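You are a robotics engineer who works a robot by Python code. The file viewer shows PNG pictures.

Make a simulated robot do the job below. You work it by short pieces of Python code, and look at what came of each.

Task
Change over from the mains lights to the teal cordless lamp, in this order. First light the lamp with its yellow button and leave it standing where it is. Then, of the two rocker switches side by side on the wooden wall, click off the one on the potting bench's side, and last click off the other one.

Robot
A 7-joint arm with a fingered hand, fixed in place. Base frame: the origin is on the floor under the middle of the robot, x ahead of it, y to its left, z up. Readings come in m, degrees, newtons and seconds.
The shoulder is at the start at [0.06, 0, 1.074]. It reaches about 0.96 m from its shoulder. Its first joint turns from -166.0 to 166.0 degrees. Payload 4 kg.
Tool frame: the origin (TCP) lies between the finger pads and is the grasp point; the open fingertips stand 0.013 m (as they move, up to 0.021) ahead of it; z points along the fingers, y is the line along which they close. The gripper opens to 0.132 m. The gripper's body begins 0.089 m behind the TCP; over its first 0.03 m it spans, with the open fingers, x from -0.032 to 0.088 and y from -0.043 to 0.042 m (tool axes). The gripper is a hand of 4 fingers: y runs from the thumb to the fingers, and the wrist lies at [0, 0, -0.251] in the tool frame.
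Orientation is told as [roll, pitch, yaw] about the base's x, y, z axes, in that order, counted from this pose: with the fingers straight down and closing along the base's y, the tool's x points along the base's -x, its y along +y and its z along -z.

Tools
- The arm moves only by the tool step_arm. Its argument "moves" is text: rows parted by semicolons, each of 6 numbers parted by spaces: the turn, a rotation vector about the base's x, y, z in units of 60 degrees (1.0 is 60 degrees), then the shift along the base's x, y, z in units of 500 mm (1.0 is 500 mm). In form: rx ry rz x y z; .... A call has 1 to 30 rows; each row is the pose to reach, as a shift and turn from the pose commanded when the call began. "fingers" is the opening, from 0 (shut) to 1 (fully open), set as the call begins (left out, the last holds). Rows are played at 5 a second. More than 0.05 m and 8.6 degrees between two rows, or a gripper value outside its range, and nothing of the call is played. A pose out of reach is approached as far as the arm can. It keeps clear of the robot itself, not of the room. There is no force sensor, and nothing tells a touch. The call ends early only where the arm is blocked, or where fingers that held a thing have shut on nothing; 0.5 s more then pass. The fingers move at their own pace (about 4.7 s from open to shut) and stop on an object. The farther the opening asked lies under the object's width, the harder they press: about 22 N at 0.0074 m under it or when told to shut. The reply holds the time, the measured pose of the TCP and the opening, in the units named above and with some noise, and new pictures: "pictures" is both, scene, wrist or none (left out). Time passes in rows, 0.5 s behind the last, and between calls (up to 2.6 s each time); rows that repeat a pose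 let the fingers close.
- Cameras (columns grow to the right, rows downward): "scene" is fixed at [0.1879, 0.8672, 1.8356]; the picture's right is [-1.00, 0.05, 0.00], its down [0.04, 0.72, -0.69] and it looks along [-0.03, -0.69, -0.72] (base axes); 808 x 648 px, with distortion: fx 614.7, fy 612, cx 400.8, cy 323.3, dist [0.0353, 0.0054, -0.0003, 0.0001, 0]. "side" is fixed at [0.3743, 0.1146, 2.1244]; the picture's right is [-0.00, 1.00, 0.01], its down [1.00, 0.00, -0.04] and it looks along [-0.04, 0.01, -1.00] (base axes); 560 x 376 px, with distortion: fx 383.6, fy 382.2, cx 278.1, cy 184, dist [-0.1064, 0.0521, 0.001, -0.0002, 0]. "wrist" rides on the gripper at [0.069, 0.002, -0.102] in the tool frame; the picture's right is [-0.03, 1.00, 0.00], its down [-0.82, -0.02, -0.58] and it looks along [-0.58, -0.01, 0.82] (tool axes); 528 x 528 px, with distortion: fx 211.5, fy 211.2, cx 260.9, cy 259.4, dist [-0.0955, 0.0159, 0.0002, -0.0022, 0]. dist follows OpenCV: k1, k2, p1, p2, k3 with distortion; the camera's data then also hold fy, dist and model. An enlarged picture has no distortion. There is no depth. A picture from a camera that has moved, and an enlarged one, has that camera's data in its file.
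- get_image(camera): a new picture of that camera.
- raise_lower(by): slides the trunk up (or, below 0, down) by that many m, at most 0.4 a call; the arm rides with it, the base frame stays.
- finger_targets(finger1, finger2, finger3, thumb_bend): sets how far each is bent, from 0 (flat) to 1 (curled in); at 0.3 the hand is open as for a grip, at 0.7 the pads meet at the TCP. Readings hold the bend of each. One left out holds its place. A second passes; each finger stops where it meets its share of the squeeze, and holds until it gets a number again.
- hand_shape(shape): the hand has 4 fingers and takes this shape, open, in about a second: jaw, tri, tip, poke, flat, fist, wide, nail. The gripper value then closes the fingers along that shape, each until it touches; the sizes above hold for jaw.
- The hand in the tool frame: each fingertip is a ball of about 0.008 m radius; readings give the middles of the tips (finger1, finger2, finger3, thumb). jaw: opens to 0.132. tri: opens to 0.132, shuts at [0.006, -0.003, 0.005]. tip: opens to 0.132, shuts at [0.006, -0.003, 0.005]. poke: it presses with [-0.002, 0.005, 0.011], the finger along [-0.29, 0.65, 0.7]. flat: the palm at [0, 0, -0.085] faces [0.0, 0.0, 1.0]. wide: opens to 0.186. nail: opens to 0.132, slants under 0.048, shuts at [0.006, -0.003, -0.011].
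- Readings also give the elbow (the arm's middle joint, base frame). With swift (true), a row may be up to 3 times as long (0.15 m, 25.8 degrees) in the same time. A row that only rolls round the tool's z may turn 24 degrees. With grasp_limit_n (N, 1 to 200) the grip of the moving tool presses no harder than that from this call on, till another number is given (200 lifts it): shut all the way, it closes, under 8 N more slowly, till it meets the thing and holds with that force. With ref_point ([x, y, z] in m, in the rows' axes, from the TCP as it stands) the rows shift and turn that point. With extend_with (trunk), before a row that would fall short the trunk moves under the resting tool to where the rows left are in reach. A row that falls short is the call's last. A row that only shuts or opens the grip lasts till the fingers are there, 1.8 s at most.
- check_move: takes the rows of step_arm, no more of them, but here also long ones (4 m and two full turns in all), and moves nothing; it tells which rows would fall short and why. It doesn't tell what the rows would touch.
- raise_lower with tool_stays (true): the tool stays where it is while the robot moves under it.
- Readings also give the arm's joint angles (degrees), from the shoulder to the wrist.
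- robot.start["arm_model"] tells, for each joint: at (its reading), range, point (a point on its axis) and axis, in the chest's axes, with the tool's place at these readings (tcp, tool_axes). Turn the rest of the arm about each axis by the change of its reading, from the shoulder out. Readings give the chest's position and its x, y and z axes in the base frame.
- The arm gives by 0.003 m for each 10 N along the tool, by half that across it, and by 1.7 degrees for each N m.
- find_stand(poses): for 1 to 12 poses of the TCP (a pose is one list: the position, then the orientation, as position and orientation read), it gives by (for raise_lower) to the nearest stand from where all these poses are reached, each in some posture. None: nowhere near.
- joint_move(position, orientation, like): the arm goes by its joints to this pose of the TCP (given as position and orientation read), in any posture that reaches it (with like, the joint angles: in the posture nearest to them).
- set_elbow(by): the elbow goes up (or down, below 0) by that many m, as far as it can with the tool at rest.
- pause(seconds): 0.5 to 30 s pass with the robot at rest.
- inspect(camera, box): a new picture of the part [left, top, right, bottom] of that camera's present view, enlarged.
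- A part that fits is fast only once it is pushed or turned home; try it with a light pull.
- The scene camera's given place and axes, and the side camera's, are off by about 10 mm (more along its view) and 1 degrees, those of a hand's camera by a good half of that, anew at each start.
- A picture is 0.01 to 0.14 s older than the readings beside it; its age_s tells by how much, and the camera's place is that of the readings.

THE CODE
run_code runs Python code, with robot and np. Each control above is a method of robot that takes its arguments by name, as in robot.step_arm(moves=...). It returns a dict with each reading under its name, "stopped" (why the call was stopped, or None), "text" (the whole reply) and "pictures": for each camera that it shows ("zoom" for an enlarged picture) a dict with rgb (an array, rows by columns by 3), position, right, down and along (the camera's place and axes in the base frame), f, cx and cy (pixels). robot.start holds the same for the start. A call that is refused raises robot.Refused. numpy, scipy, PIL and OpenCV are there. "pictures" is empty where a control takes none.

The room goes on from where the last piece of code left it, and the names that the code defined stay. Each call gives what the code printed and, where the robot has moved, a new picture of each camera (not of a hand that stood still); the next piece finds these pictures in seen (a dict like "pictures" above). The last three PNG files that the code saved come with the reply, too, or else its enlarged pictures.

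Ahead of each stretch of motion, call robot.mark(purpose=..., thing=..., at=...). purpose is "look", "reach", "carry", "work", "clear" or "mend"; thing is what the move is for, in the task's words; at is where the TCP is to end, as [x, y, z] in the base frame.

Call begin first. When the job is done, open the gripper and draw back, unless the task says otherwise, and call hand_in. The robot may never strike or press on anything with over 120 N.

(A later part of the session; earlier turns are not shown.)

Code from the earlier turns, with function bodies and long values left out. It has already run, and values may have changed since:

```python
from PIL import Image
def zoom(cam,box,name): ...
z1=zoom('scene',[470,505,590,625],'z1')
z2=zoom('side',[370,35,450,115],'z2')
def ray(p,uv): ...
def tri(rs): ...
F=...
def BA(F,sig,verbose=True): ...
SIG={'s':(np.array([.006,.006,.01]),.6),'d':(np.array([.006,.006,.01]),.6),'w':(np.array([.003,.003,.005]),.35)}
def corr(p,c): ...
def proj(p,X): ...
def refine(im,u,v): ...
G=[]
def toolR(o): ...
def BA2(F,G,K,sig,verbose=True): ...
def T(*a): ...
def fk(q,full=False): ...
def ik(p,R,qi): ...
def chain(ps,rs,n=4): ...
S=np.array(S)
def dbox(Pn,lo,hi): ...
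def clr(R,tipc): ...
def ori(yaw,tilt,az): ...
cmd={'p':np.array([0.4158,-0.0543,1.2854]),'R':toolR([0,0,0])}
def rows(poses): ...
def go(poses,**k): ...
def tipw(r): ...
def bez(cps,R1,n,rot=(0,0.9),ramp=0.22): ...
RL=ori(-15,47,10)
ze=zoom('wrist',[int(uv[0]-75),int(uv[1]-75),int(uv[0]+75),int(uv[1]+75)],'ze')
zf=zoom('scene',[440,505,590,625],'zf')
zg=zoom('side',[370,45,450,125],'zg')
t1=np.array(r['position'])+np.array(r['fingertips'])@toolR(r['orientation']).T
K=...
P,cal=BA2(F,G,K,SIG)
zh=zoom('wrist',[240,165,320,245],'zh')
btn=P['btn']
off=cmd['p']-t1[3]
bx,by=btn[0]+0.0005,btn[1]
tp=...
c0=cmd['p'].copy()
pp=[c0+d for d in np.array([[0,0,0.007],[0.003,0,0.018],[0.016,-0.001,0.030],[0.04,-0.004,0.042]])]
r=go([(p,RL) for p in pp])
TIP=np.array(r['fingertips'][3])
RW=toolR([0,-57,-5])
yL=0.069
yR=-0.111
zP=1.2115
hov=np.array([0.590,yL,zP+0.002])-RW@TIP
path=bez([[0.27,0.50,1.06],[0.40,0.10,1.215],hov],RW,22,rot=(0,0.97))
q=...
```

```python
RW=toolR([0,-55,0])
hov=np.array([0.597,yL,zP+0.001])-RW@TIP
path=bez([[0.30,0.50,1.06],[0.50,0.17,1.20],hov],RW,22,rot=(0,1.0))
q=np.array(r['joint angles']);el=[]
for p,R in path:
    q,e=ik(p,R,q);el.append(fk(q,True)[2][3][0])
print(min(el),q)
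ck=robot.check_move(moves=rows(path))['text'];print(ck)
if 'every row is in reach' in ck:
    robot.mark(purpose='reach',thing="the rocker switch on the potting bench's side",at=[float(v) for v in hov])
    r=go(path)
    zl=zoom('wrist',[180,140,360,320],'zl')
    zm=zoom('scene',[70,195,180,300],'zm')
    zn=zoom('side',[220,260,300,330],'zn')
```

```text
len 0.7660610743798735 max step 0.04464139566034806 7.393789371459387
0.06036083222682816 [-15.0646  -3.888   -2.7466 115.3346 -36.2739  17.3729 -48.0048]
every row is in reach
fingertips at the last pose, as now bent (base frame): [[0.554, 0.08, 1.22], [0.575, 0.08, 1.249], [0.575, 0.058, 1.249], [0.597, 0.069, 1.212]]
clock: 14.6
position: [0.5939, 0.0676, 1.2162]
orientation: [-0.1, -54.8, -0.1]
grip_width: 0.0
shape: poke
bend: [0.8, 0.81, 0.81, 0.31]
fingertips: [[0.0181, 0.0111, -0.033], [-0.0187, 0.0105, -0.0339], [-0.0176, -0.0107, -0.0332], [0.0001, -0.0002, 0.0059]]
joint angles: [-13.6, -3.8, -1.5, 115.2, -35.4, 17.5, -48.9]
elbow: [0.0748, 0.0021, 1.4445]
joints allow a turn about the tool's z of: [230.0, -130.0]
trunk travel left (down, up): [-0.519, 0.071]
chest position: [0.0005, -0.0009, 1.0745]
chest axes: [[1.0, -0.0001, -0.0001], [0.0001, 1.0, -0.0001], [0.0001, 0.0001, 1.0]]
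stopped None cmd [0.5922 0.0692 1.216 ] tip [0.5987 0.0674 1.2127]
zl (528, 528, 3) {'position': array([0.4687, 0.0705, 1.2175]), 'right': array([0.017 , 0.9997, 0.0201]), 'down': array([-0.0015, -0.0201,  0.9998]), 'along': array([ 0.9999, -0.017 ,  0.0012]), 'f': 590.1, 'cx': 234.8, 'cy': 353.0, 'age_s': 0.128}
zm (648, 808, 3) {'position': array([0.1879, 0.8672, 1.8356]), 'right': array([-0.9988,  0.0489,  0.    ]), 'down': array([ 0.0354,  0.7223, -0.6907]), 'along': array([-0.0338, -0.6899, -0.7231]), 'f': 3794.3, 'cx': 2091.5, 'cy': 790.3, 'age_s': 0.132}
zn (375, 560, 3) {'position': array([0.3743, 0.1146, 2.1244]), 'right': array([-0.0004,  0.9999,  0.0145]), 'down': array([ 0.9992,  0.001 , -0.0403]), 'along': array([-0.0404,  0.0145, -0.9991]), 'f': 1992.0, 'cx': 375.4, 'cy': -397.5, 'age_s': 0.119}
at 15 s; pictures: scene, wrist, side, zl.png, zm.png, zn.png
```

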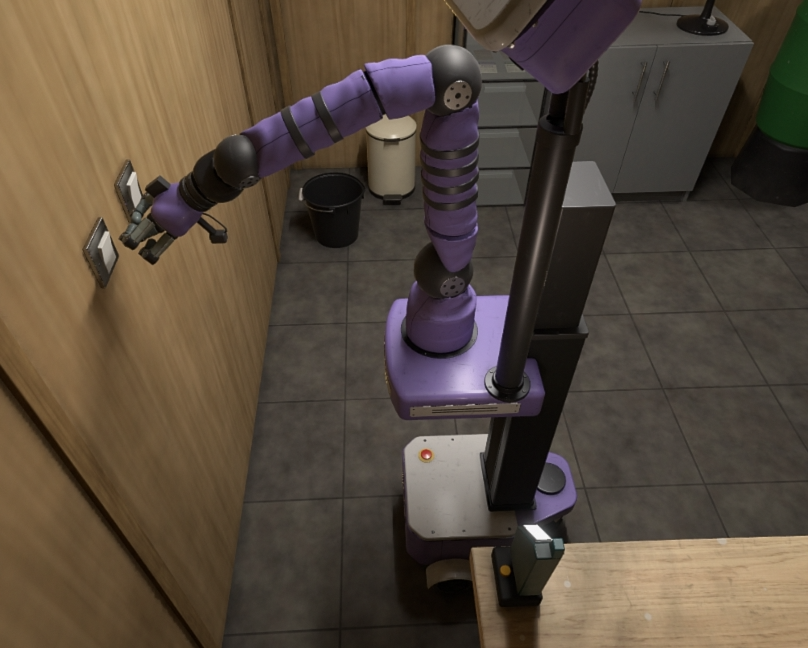

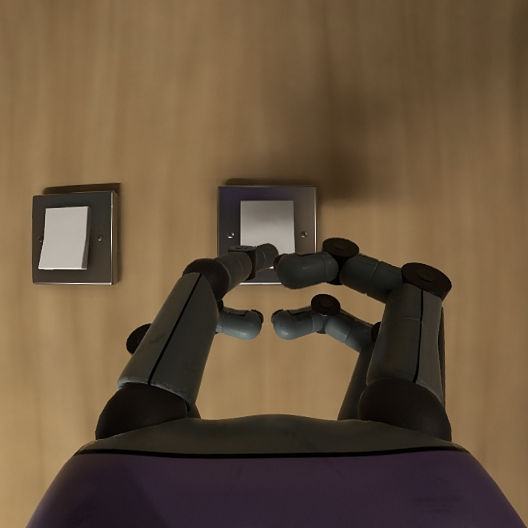

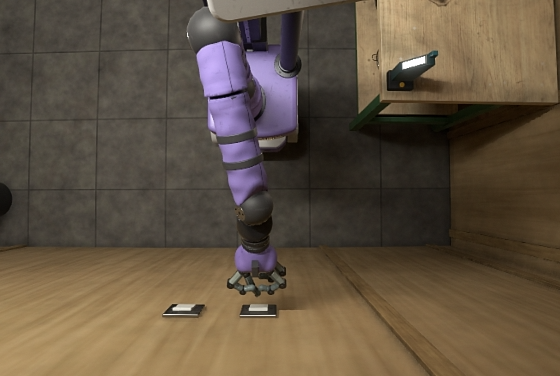

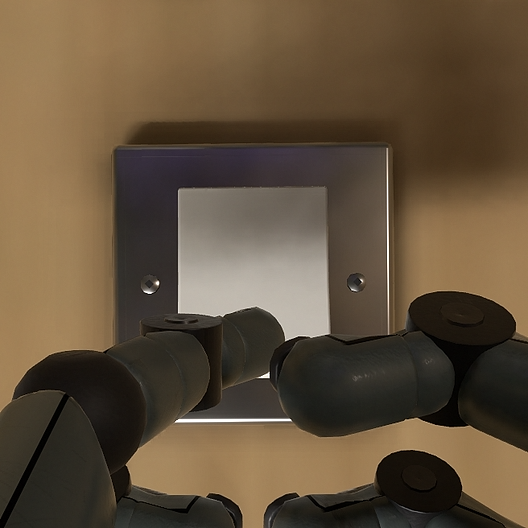

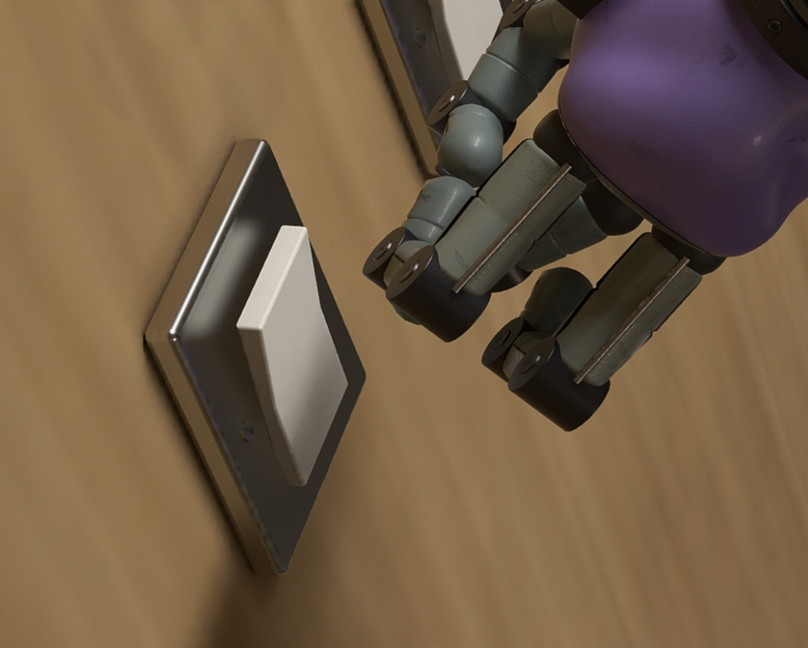

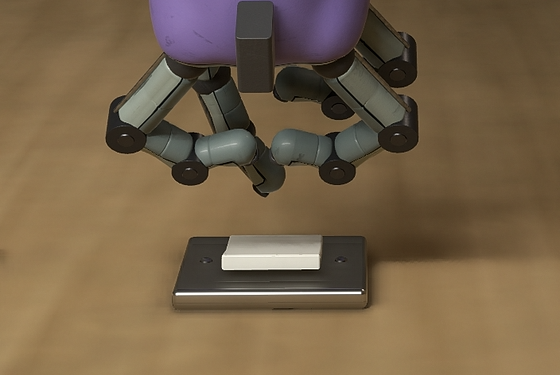

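```python
off=cmd['p']-tipw(r)
tp=[(x,yL-0.001,zP) for x in (0.607,0.616,0.622,0.6265,0.630)]
robot.mark(purpose='work',thing="the rocker switch on the potting bench's side",at=[float(v) for v in np.array(tp[-1])+off])
r=go([(np.array(t)+off,RW) for t in tp])
zm=zoom('scene',[70,195,180,300],'zm')
zn=zoom('side',[220,260,300,330],'zn')
```

```text
clock: 15.9
position: [0.6223, 0.0678, 1.2141]
orientation: [-0.1, -54.7, -0.1]
grip_width: 0.0
shape: poke
bend: [0.8, 0.81, 0.81, 0.31]
fingertips: [[0.0181, 0.0111, -0.033], [-0.0187, 0.0105, -0.0339], [-0.0176, -0.0107, -0.0332], [-0.0002, 0.001, 0.0054]]
joint angles: [-13.3, 0.7, -2.2, 110.5, -32.7, 17.2, -52.0]
elbow: [0.1026, 0.0066, 1.4445]
joints allow a turn about the tool's z of: [220.0, -120.0]
trunk travel left (down, up): [-0.519, 0.071]
chest position: [0.0, -0.001, 1.0745]
chest axes: [[1.0, -0.0003, 0.0004], [0.0003, 1.0, 0.0], [-0.0004, 0.0, 1.0]]
stopped None cmd [0.6236 0.0698 1.2147] tip [0.6268 0.0688 1.2111]
zm (648, 808, 3) {'position': array([0.1879, 0.8672, 1.8356]), 'right': array([-0.9988,  0.0489,  0.    ]), 'down': array([ 0.0354,  0.7223, -0.6907]), 'along': array([-0.0338, -0.6899, -0.7231]), 'f': 3794.3, 'cx': 2091.5, 'cy': 790.3, 'age_s': 0.111}
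zn (375, 560, 3) {'position': array([0.3743, 0.1146, 2.1244]), 'right': array([-0.0004,  0.9999,  0.0145]), 'down': array([ 0.9992,  0.001 , -0.0403]), 'along': array([-0.0404,  0.0145, -0.9991]), 'f': 1992.0, 'cx': 375.4, 'cy': -397.5, 'age_s': 0.132}
at 16 s; pictures: scene, wrist, side, zm.png, zn.png
```

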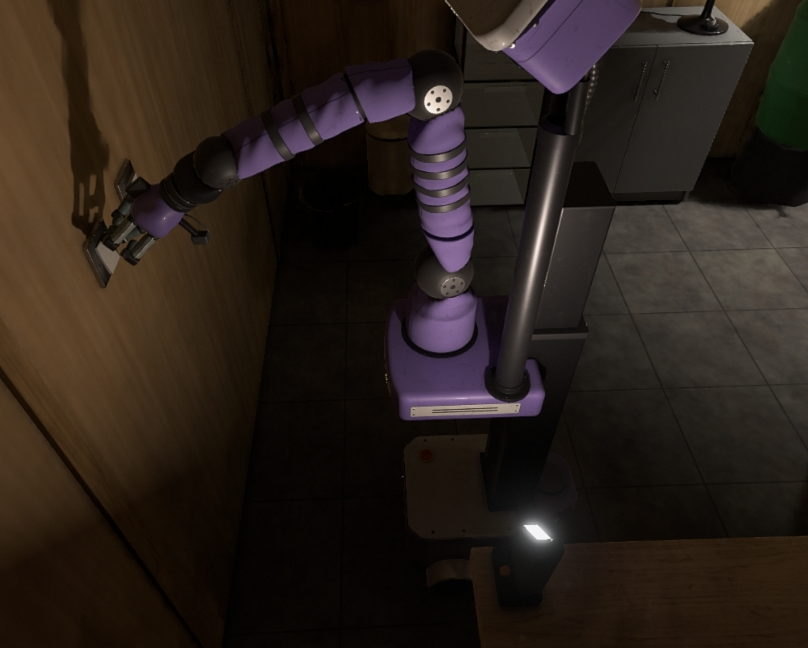

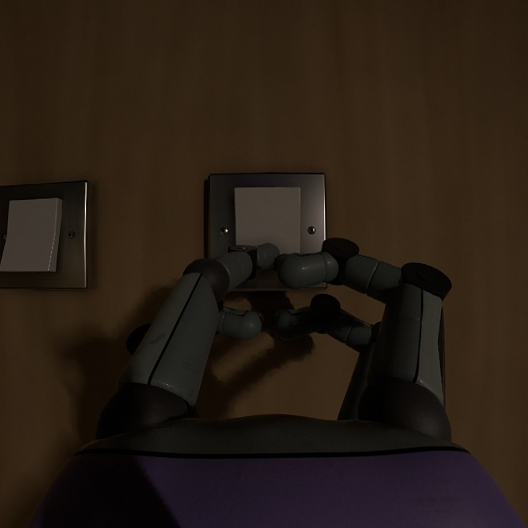

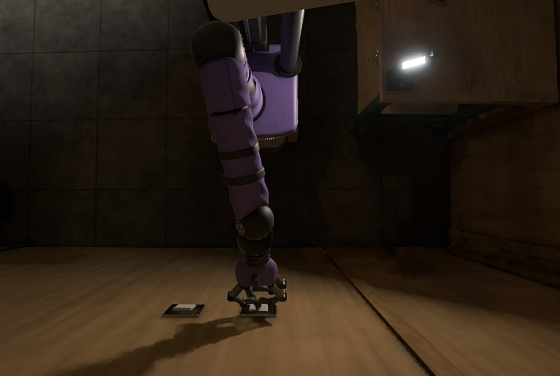

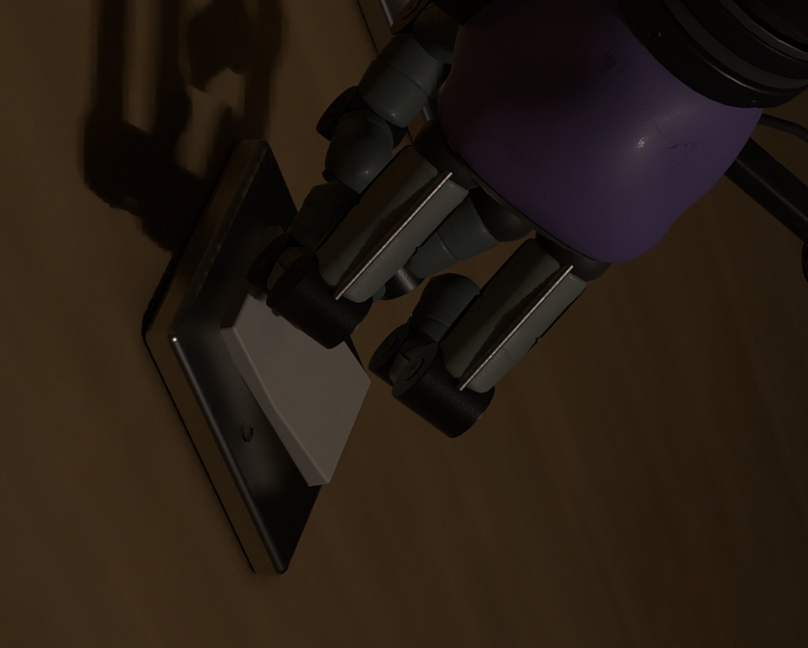

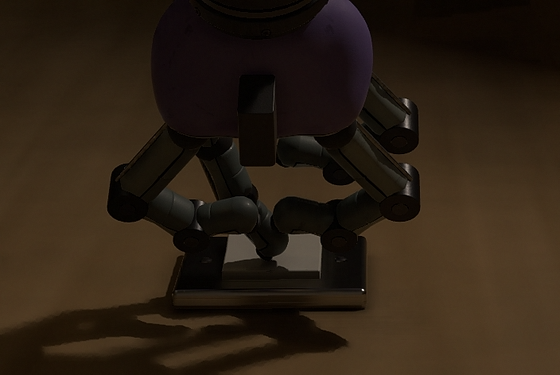

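```python
pressL=cmd['p'].copy()
dy=yR-yL
pp=[pressL+np.array(d) for d in [(-0.010,0,0),(-0.026,0.03*dy,0),(-0.038,0.16*dy,0),(-0.044,0.37*dy,0),(-0.045,0.61*dy,0),(-0.041,0.82*dy,0),(-0.034,0.95*dy,0),(-0.026,dy,0)]]
robot.mark(purpose='reach',thing="the other rocker switch",at=[float(v) for v in pp[-1]])
r=go([(p,RW) for p in pp])
def bz(cam,box,nm,g=0.6):
    z=zoom(cam,box,nm);Image.fromarray(np.clip(255*(z['rgb']/255.)**g,0,255).astype(np.uint8)).save(nm+'.png');return z
zl=bz('wrist',[180,140,360,320],'zl')
zm=bz('scene',[60,140,200,300],'zm')
zn=bz('side',[145,260,290,335],'zn')
```

```text
clock: 18.0
position: [0.5967, -0.1108, 1.2137]
orientation: [0.0, -54.8, -0.1]
grip_width: 0.0
shape: poke
bend: [0.8, 0.81, 0.81, 0.31]
fingertips: [[0.0181, 0.0111, -0.033], [-0.0187, 0.0105, -0.0339], [-0.0176, -0.0107, -0.0332], [-0.0003, 0.0, 0.0037]]
joint angles: [-57.3, -5.3, -71.6, 113.0, 29.3, 17.6, -130.6]
elbow: [0.0796, -0.037, 1.4439]
joints allow a turn about the tool's z of: [310.0, -130.0]
trunk travel left (down, up): [-0.519, 0.071]
chest position: [0.0004, -0.001, 1.0746]
chest axes: [[1.0, -0.0002, 0.0], [0.0002, 1.0, 0.0], [0.0, 0.0, 1.0]]
stopped None cmd [ 0.5976 -0.1102  1.2147] tip [ 0.5999 -0.1108  1.2118]
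zl (528, 528, 3) {'position': array([ 0.4739, -0.1101,  1.2165]), 'right': array([0.0161, 0.9997, 0.021 ]), 'down': array([-0.0019, -0.0209,  0.9998]), 'along': array([ 0.9999, -0.0161,  0.0016]), 'f': 590.1, 'cx': 234.8, 'cy': 353.0, 'age_s': 0.119}
zm (648, 808, 3) {'position': array([0.1879, 0.8672, 1.8356]), 'right': array([-0.9988,  0.0489,  0.    ]), 'down': array([ 0.0354,  0.7223, -0.6907]), 'along': array([-0.0338, -0.6899, -0.7231]), 'f': 2493.3, 'cx': 1492.0, 'cy': 741.4, 'age_s': 0.123}
zn (375, 560, 3) {'position': array([0.3743, 0.1146, 2.1244]), 'right': array([-0.0004,  0.9999,  0.0145]), 'down': array([ 0.9992,  0.001 , -0.0403]), 'along': array([-0.0404,  0.0145, -0.9991]), 'f': 1445.0, 'cx': 514.4, 'cy': -249.2, 'age_s': 0.11}
at 18 s; pictures: scene, wrist, side, zl.png, zm.png, zn.png
```

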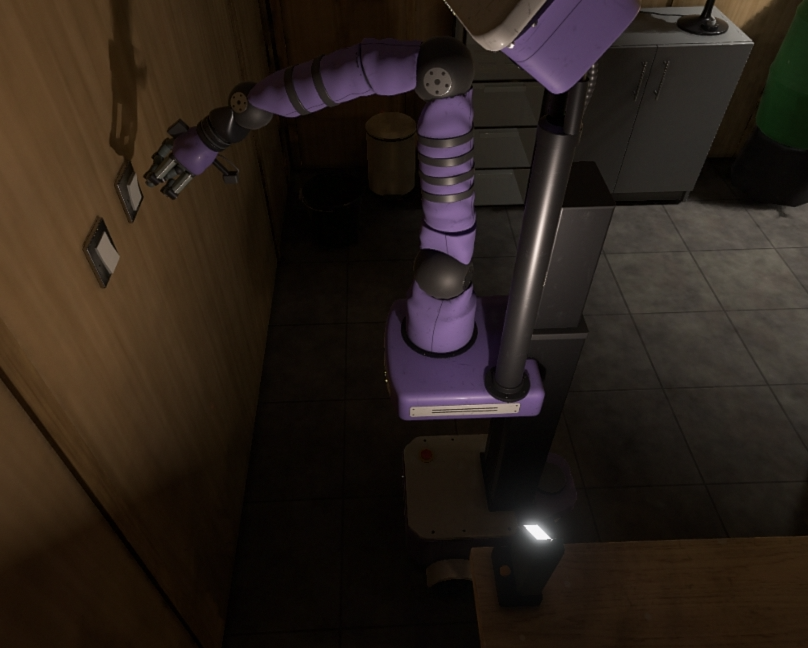

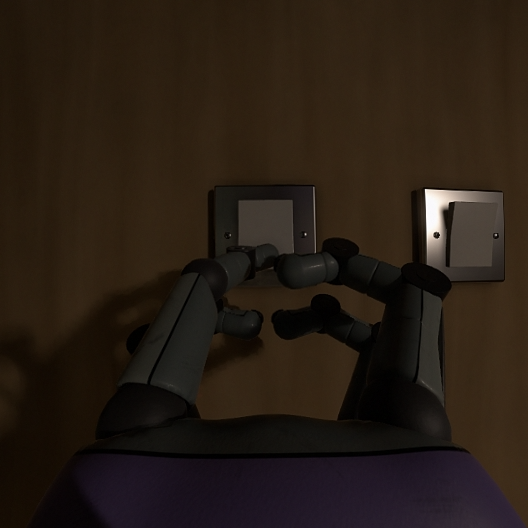

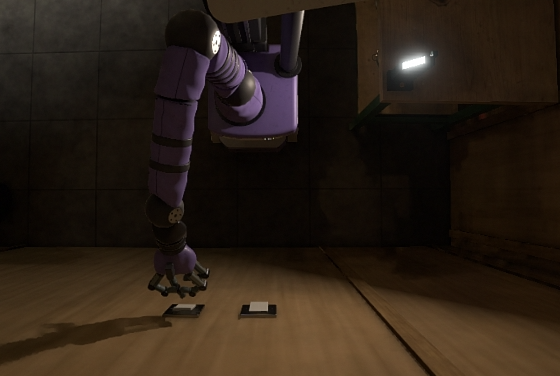

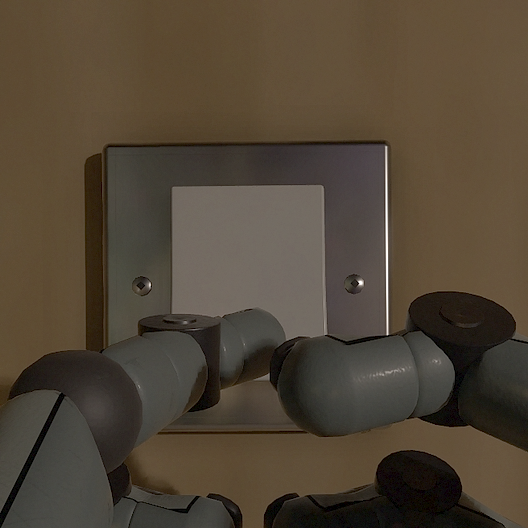

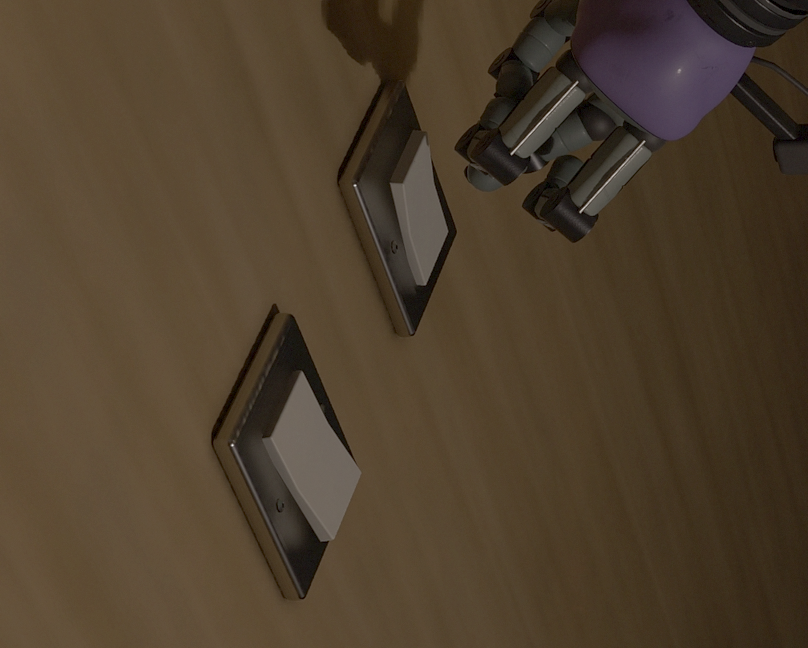

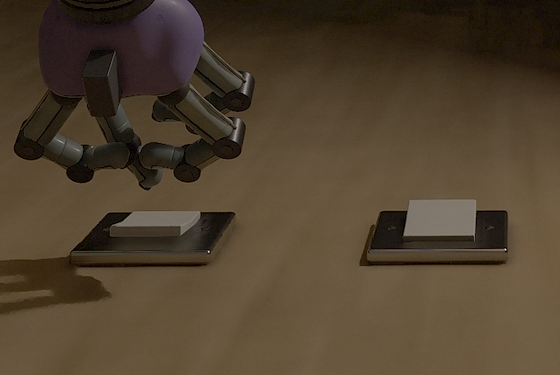

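```python
c0=cmd['p'].copy()
pp=[c0+[d,0,0] for d in (0.008,0.015,0.020,0.024,0.0275)]
robot.mark(purpose='work',thing="the other rocker switch",at=[float(v) for v in pp[-1]])
r=go([(p,RW) for p in pp])
zm=bz('scene',[60,140,200,300],'zm',0.5)
zn=bz('side',[145,260,290,335],'zn',0.5)
```

```text
clock: 19.4
position: [0.622, -0.1105, 1.2132]
orientation: [0.0, -54.7, -0.2]
grip_width: 0.0
shape: poke
bend: [0.8, 0.81, 0.81, 0.31]
fingertips: [[0.0181, 0.0111, -0.033], [-0.0187, 0.0105, -0.0339], [-0.0176, -0.0107, -0.0332], [0.0013, 0.0011, 0.0053]]
joint angles: [-96.7, -6.4, -109.1, 108.6, 22.1, 17.2, -123.3]
elbow: [0.1011, -0.0479, 1.4414]
joints allow a turn about the tool's z of: [310.0, -130.0]
trunk travel left (down, up): [-0.519, 0.071]
chest position: [0.0002, -0.0003, 1.0731]
chest axes: [[1.0, -0.0004, 0.0005], [0.0004, 1.0, 0.0001], [-0.0005, -0.0001, 1.0]]
stopped None cmd [ 0.6251 -0.1102  1.2147] tip [ 0.6256 -0.1094  1.2091]
zm (648, 808, 3) {'position': array([0.1879, 0.8672, 1.8356]), 'right': array([-0.9988,  0.0489,  0.    ]), 'down': array([ 0.0354,  0.7223, -0.6907]), 'along': array([-0.0338, -0.6899, -0.7231]), 'f': 2493.3, 'cx': 1492.0, 'cy': 741.4, 'age_s': 0.119}
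zn (375, 560, 3) {'position': array([0.3743, 0.1146, 2.1244]), 'right': array([-0.0004,  0.9999,  0.0145]), 'down': array([ 0.9992,  0.001 , -0.0403]), 'along': array([-0.0404,  0.0145, -0.9991]), 'f': 1445.0, 'cx': 514.4, 'cy': -249.2, 'age_s': 0.106}
at 19 s; pictures: scene, wrist, side, zm.png, zn.png
```

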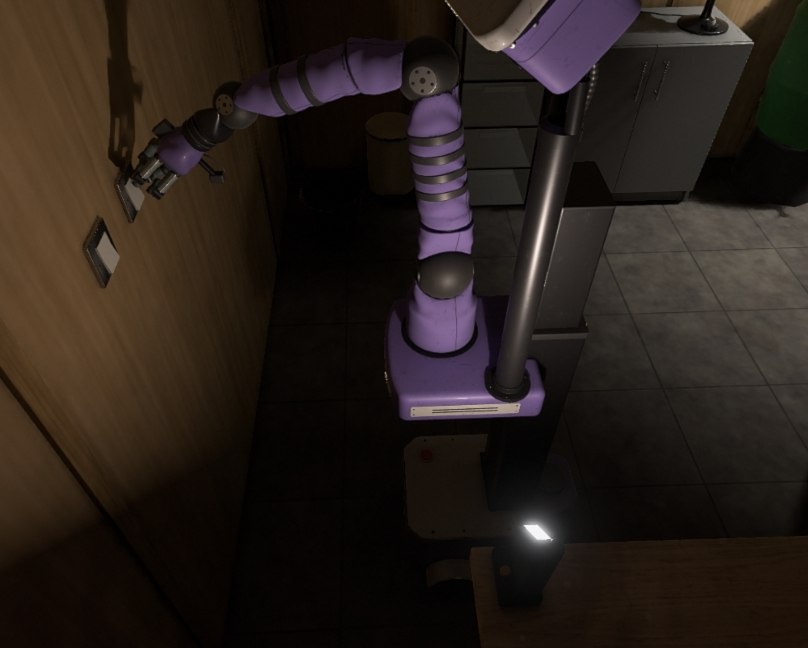

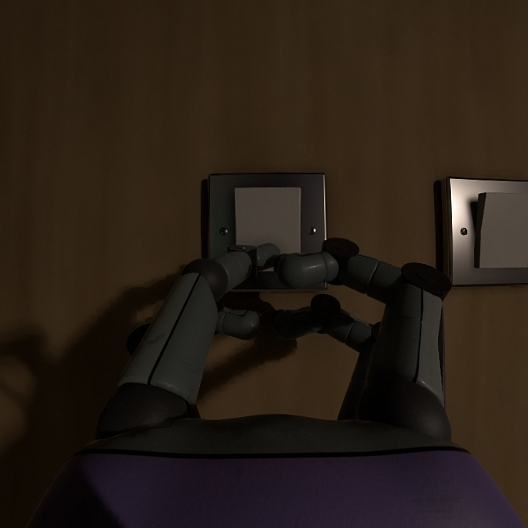

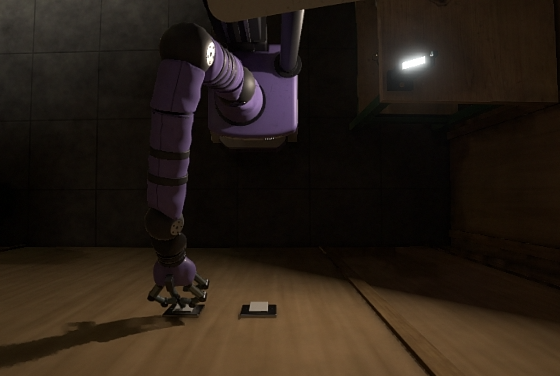

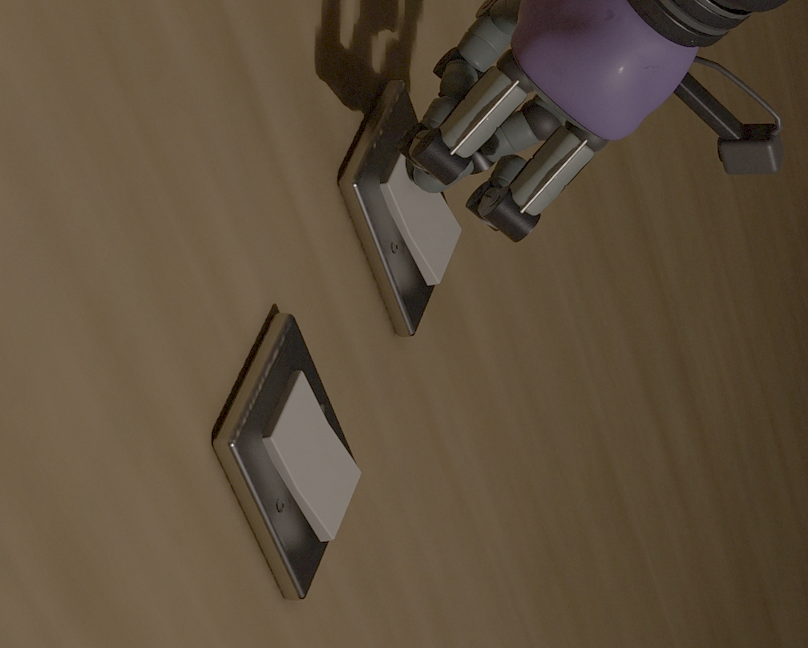

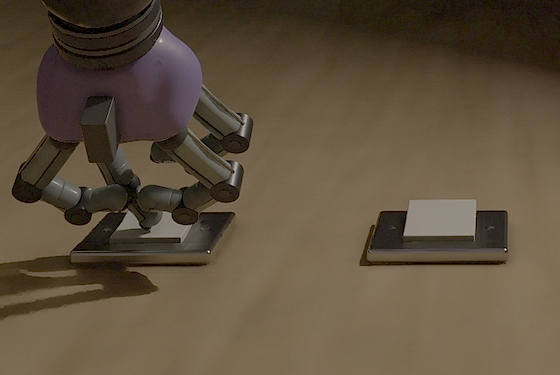

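```python
c0=cmd['p'].copy()
end=c0+[-0.125,0,-0.01]
path=bez([c0+[-0.06,0,0],end],toolR([0,-30,0]),7,rot=(0.1,1.0),ramp=0.3)
ck=robot.check_move(moves=rows(path))['text'];print(ck)
if 'every row is in reach' in ck:
    robot.mark(purpose='clear',thing="the other rocker switch",at=[float(v) for v in end])
    r=go(path)
    r=robot.hand_shape(shape='jaw');print(r['text'])
zm=bz('scene',[60,140,200,300],'zm',0.5)
zn=bz('side',[145,260,290,335],'zn',0.5)
zj=bz('scene',[440,505,590,625],'zj',0.5)
```

```text
len 0.125521119671791 max step 0.025615524166044432 6.962294077051705
every row is in reach
fingertips at the last pose, as now bent (base frame): [[0.468, -0.099, 1.224], [0.499, -0.099, 1.242], [0.499, -0.121, 1.242], [0.501, -0.109, 1.199]]
clock: 21.3
position: [0.5004, -0.1091, 1.2051]
orientation: [0.3, -30.4, -0.1]
grip_width: 0.0
shape: poke
bend: [0.8, 0.81, 0.81, 0.31]
fingertips: [[0.0181, 0.0111, -0.033], [-0.0187, 0.0105, -0.0339], [-0.0176, -0.0107, -0.0332], [0.0004, -0.0002, 0.006]]
joint angles: [-85.1, 15.5, -118.4, 106.4, 34.6, 58.1, -133.7]
elbow: [0.0994, 0.0814, 1.433]
joints allow a turn about the tool's z of: [330.0, -50.0]
trunk travel left (down, up): [-0.519, 0.071]
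chest position: [0.001, -0.0005, 1.0749]
chest axes: [[1.0, -0.0002, -0.0001], [0.0002, 1.0, -0.0001], [0.0001, 0.0001, 1.0]]
stopped None cmd [ 0.5001 -0.1102  1.2047] tip [ 0.5031 -0.1093  1.1997]
clock: 22.2
position: [0.5006, -0.1094, 1.205]
orientation: [0.3, -30.1, -0.3]
grip_width: 0.1293
shape: jaw
bend: [0.32, 0.33, 0.33, 0.31]
fingertips: [[0.0183, 0.0699, 0.0061], [-0.0179, 0.069, 0.0066], [-0.0176, -0.069, 0.0063], [0.0174, -0.0727, 0.006]]
joint angles: [-85.1, 15.5, -118.3, 106.3, 34.5, 58.1, -133.6]
elbow: [0.0994, 0.0764, 1.4346]
trunk travel left (down, up): [-0.519, 0.071]
chest position: [0.001, -0.0006, 1.0749]
chest axes: [[1.0, -0.0001, -0.0001], [0.0001, 1.0, 0.0], [0.0001, 0.0, 1.0]]
zm (648, 808, 3) {'position': array([0.1879, 0.8672, 1.8356]), 'right': array([-0.9988,  0.0489,  0.    ]), 'down': array([ 0.0354,  0.7223, -0.6907]), 'along': array([-0.0338, -0.6899, -0.7231]), 'f': 2493.3, 'cx': 1492.0, 'cy': 741.4, 'age_s': 0.132}
zn (375, 560, 3) {'position': array([0.3743, 0.1146, 2.1244]), 'right': array([-0.0004,  0.9999,  0.0145]), 'down': array([ 0.9992,  0.001 , -0.0403]), 'along': array([-0.0404,  0.0145, -0.9991]), 'f': 1445.0, 'cx': 514.4, 'cy': -249.2, 'age_s': 0.119}
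zj (648, 808, 3) {'position': array([0.1879, 0.8672, 1.8356]), 'right': array([-0.9988,  0.0489,  0.    ]), 'down': array([ 0.0354,  0.7223, -0.6907]), 'along': array([-0.0338, -0.6899, -0.7231]), 'f': 3329.8, 'cx': -210.6, 'cy': -981.3, 'age_s': 0.132}
at 22 s; pictures: scene, wrist, side, zm.png, zn.png, zj.png
```

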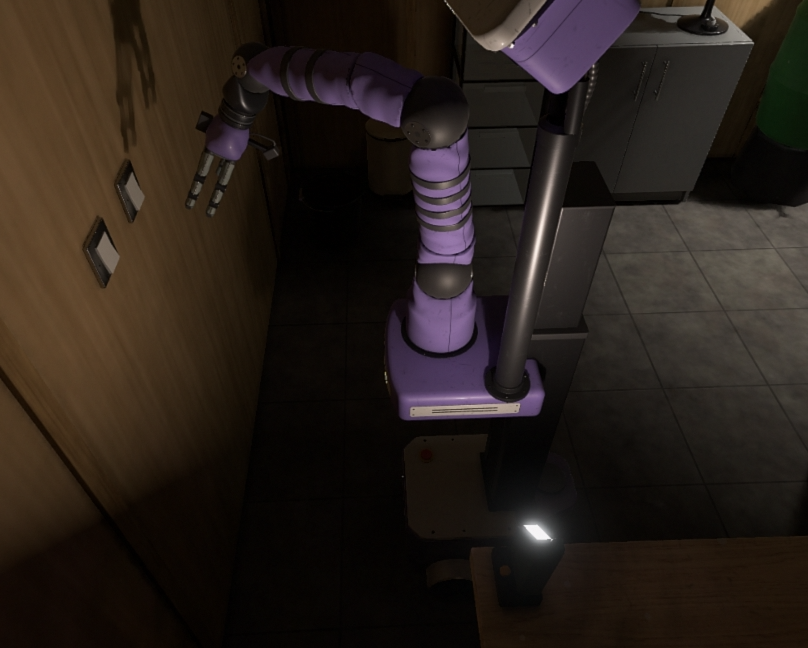

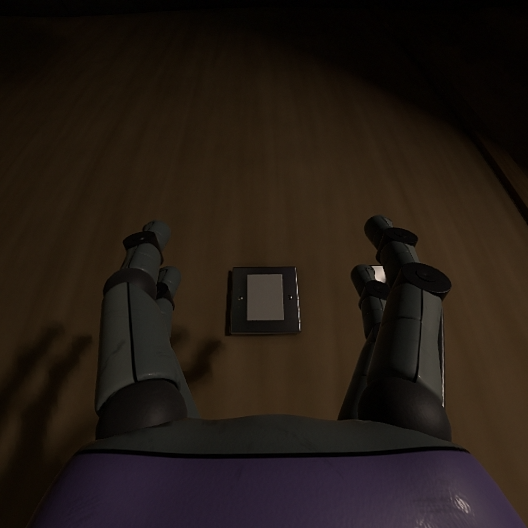

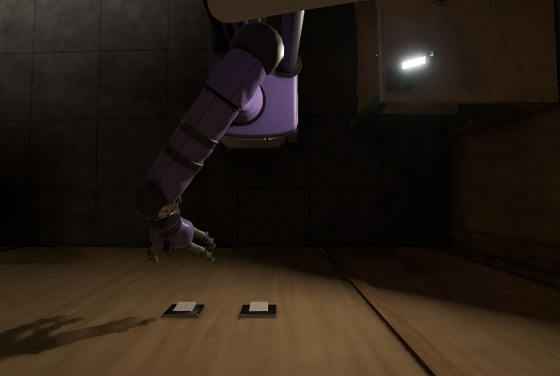

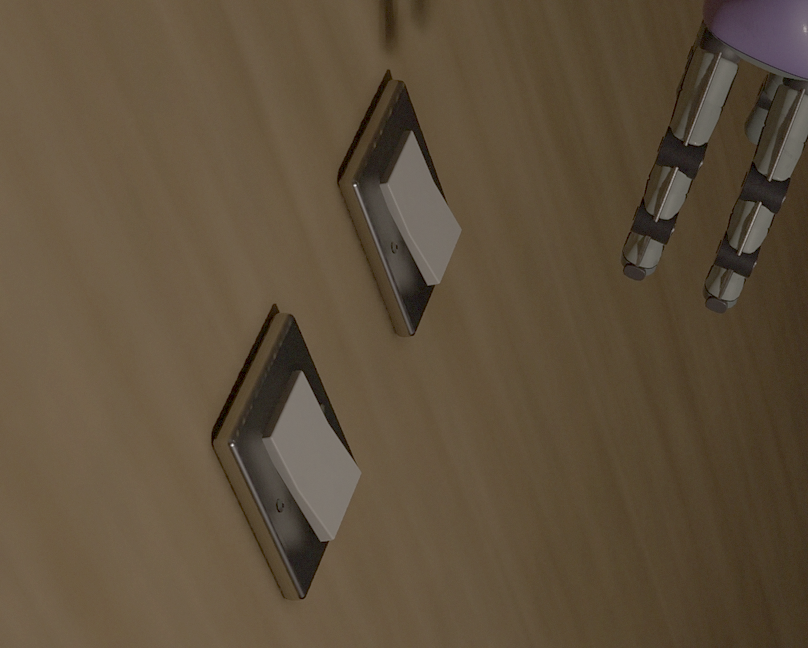

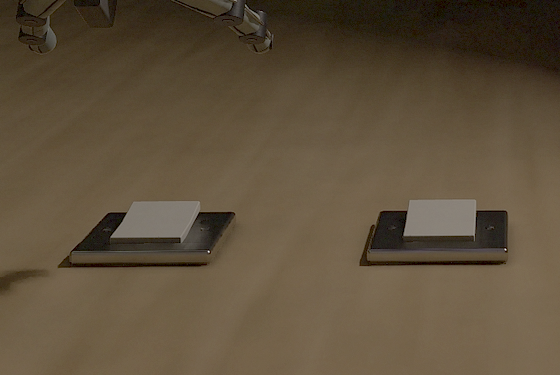

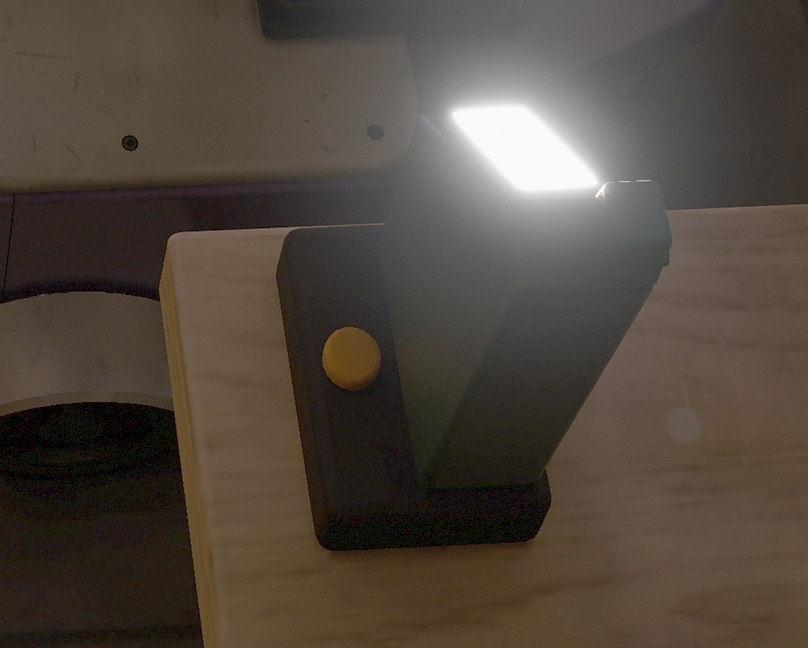

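Request:
hand_in()

```text
Handed in.
```

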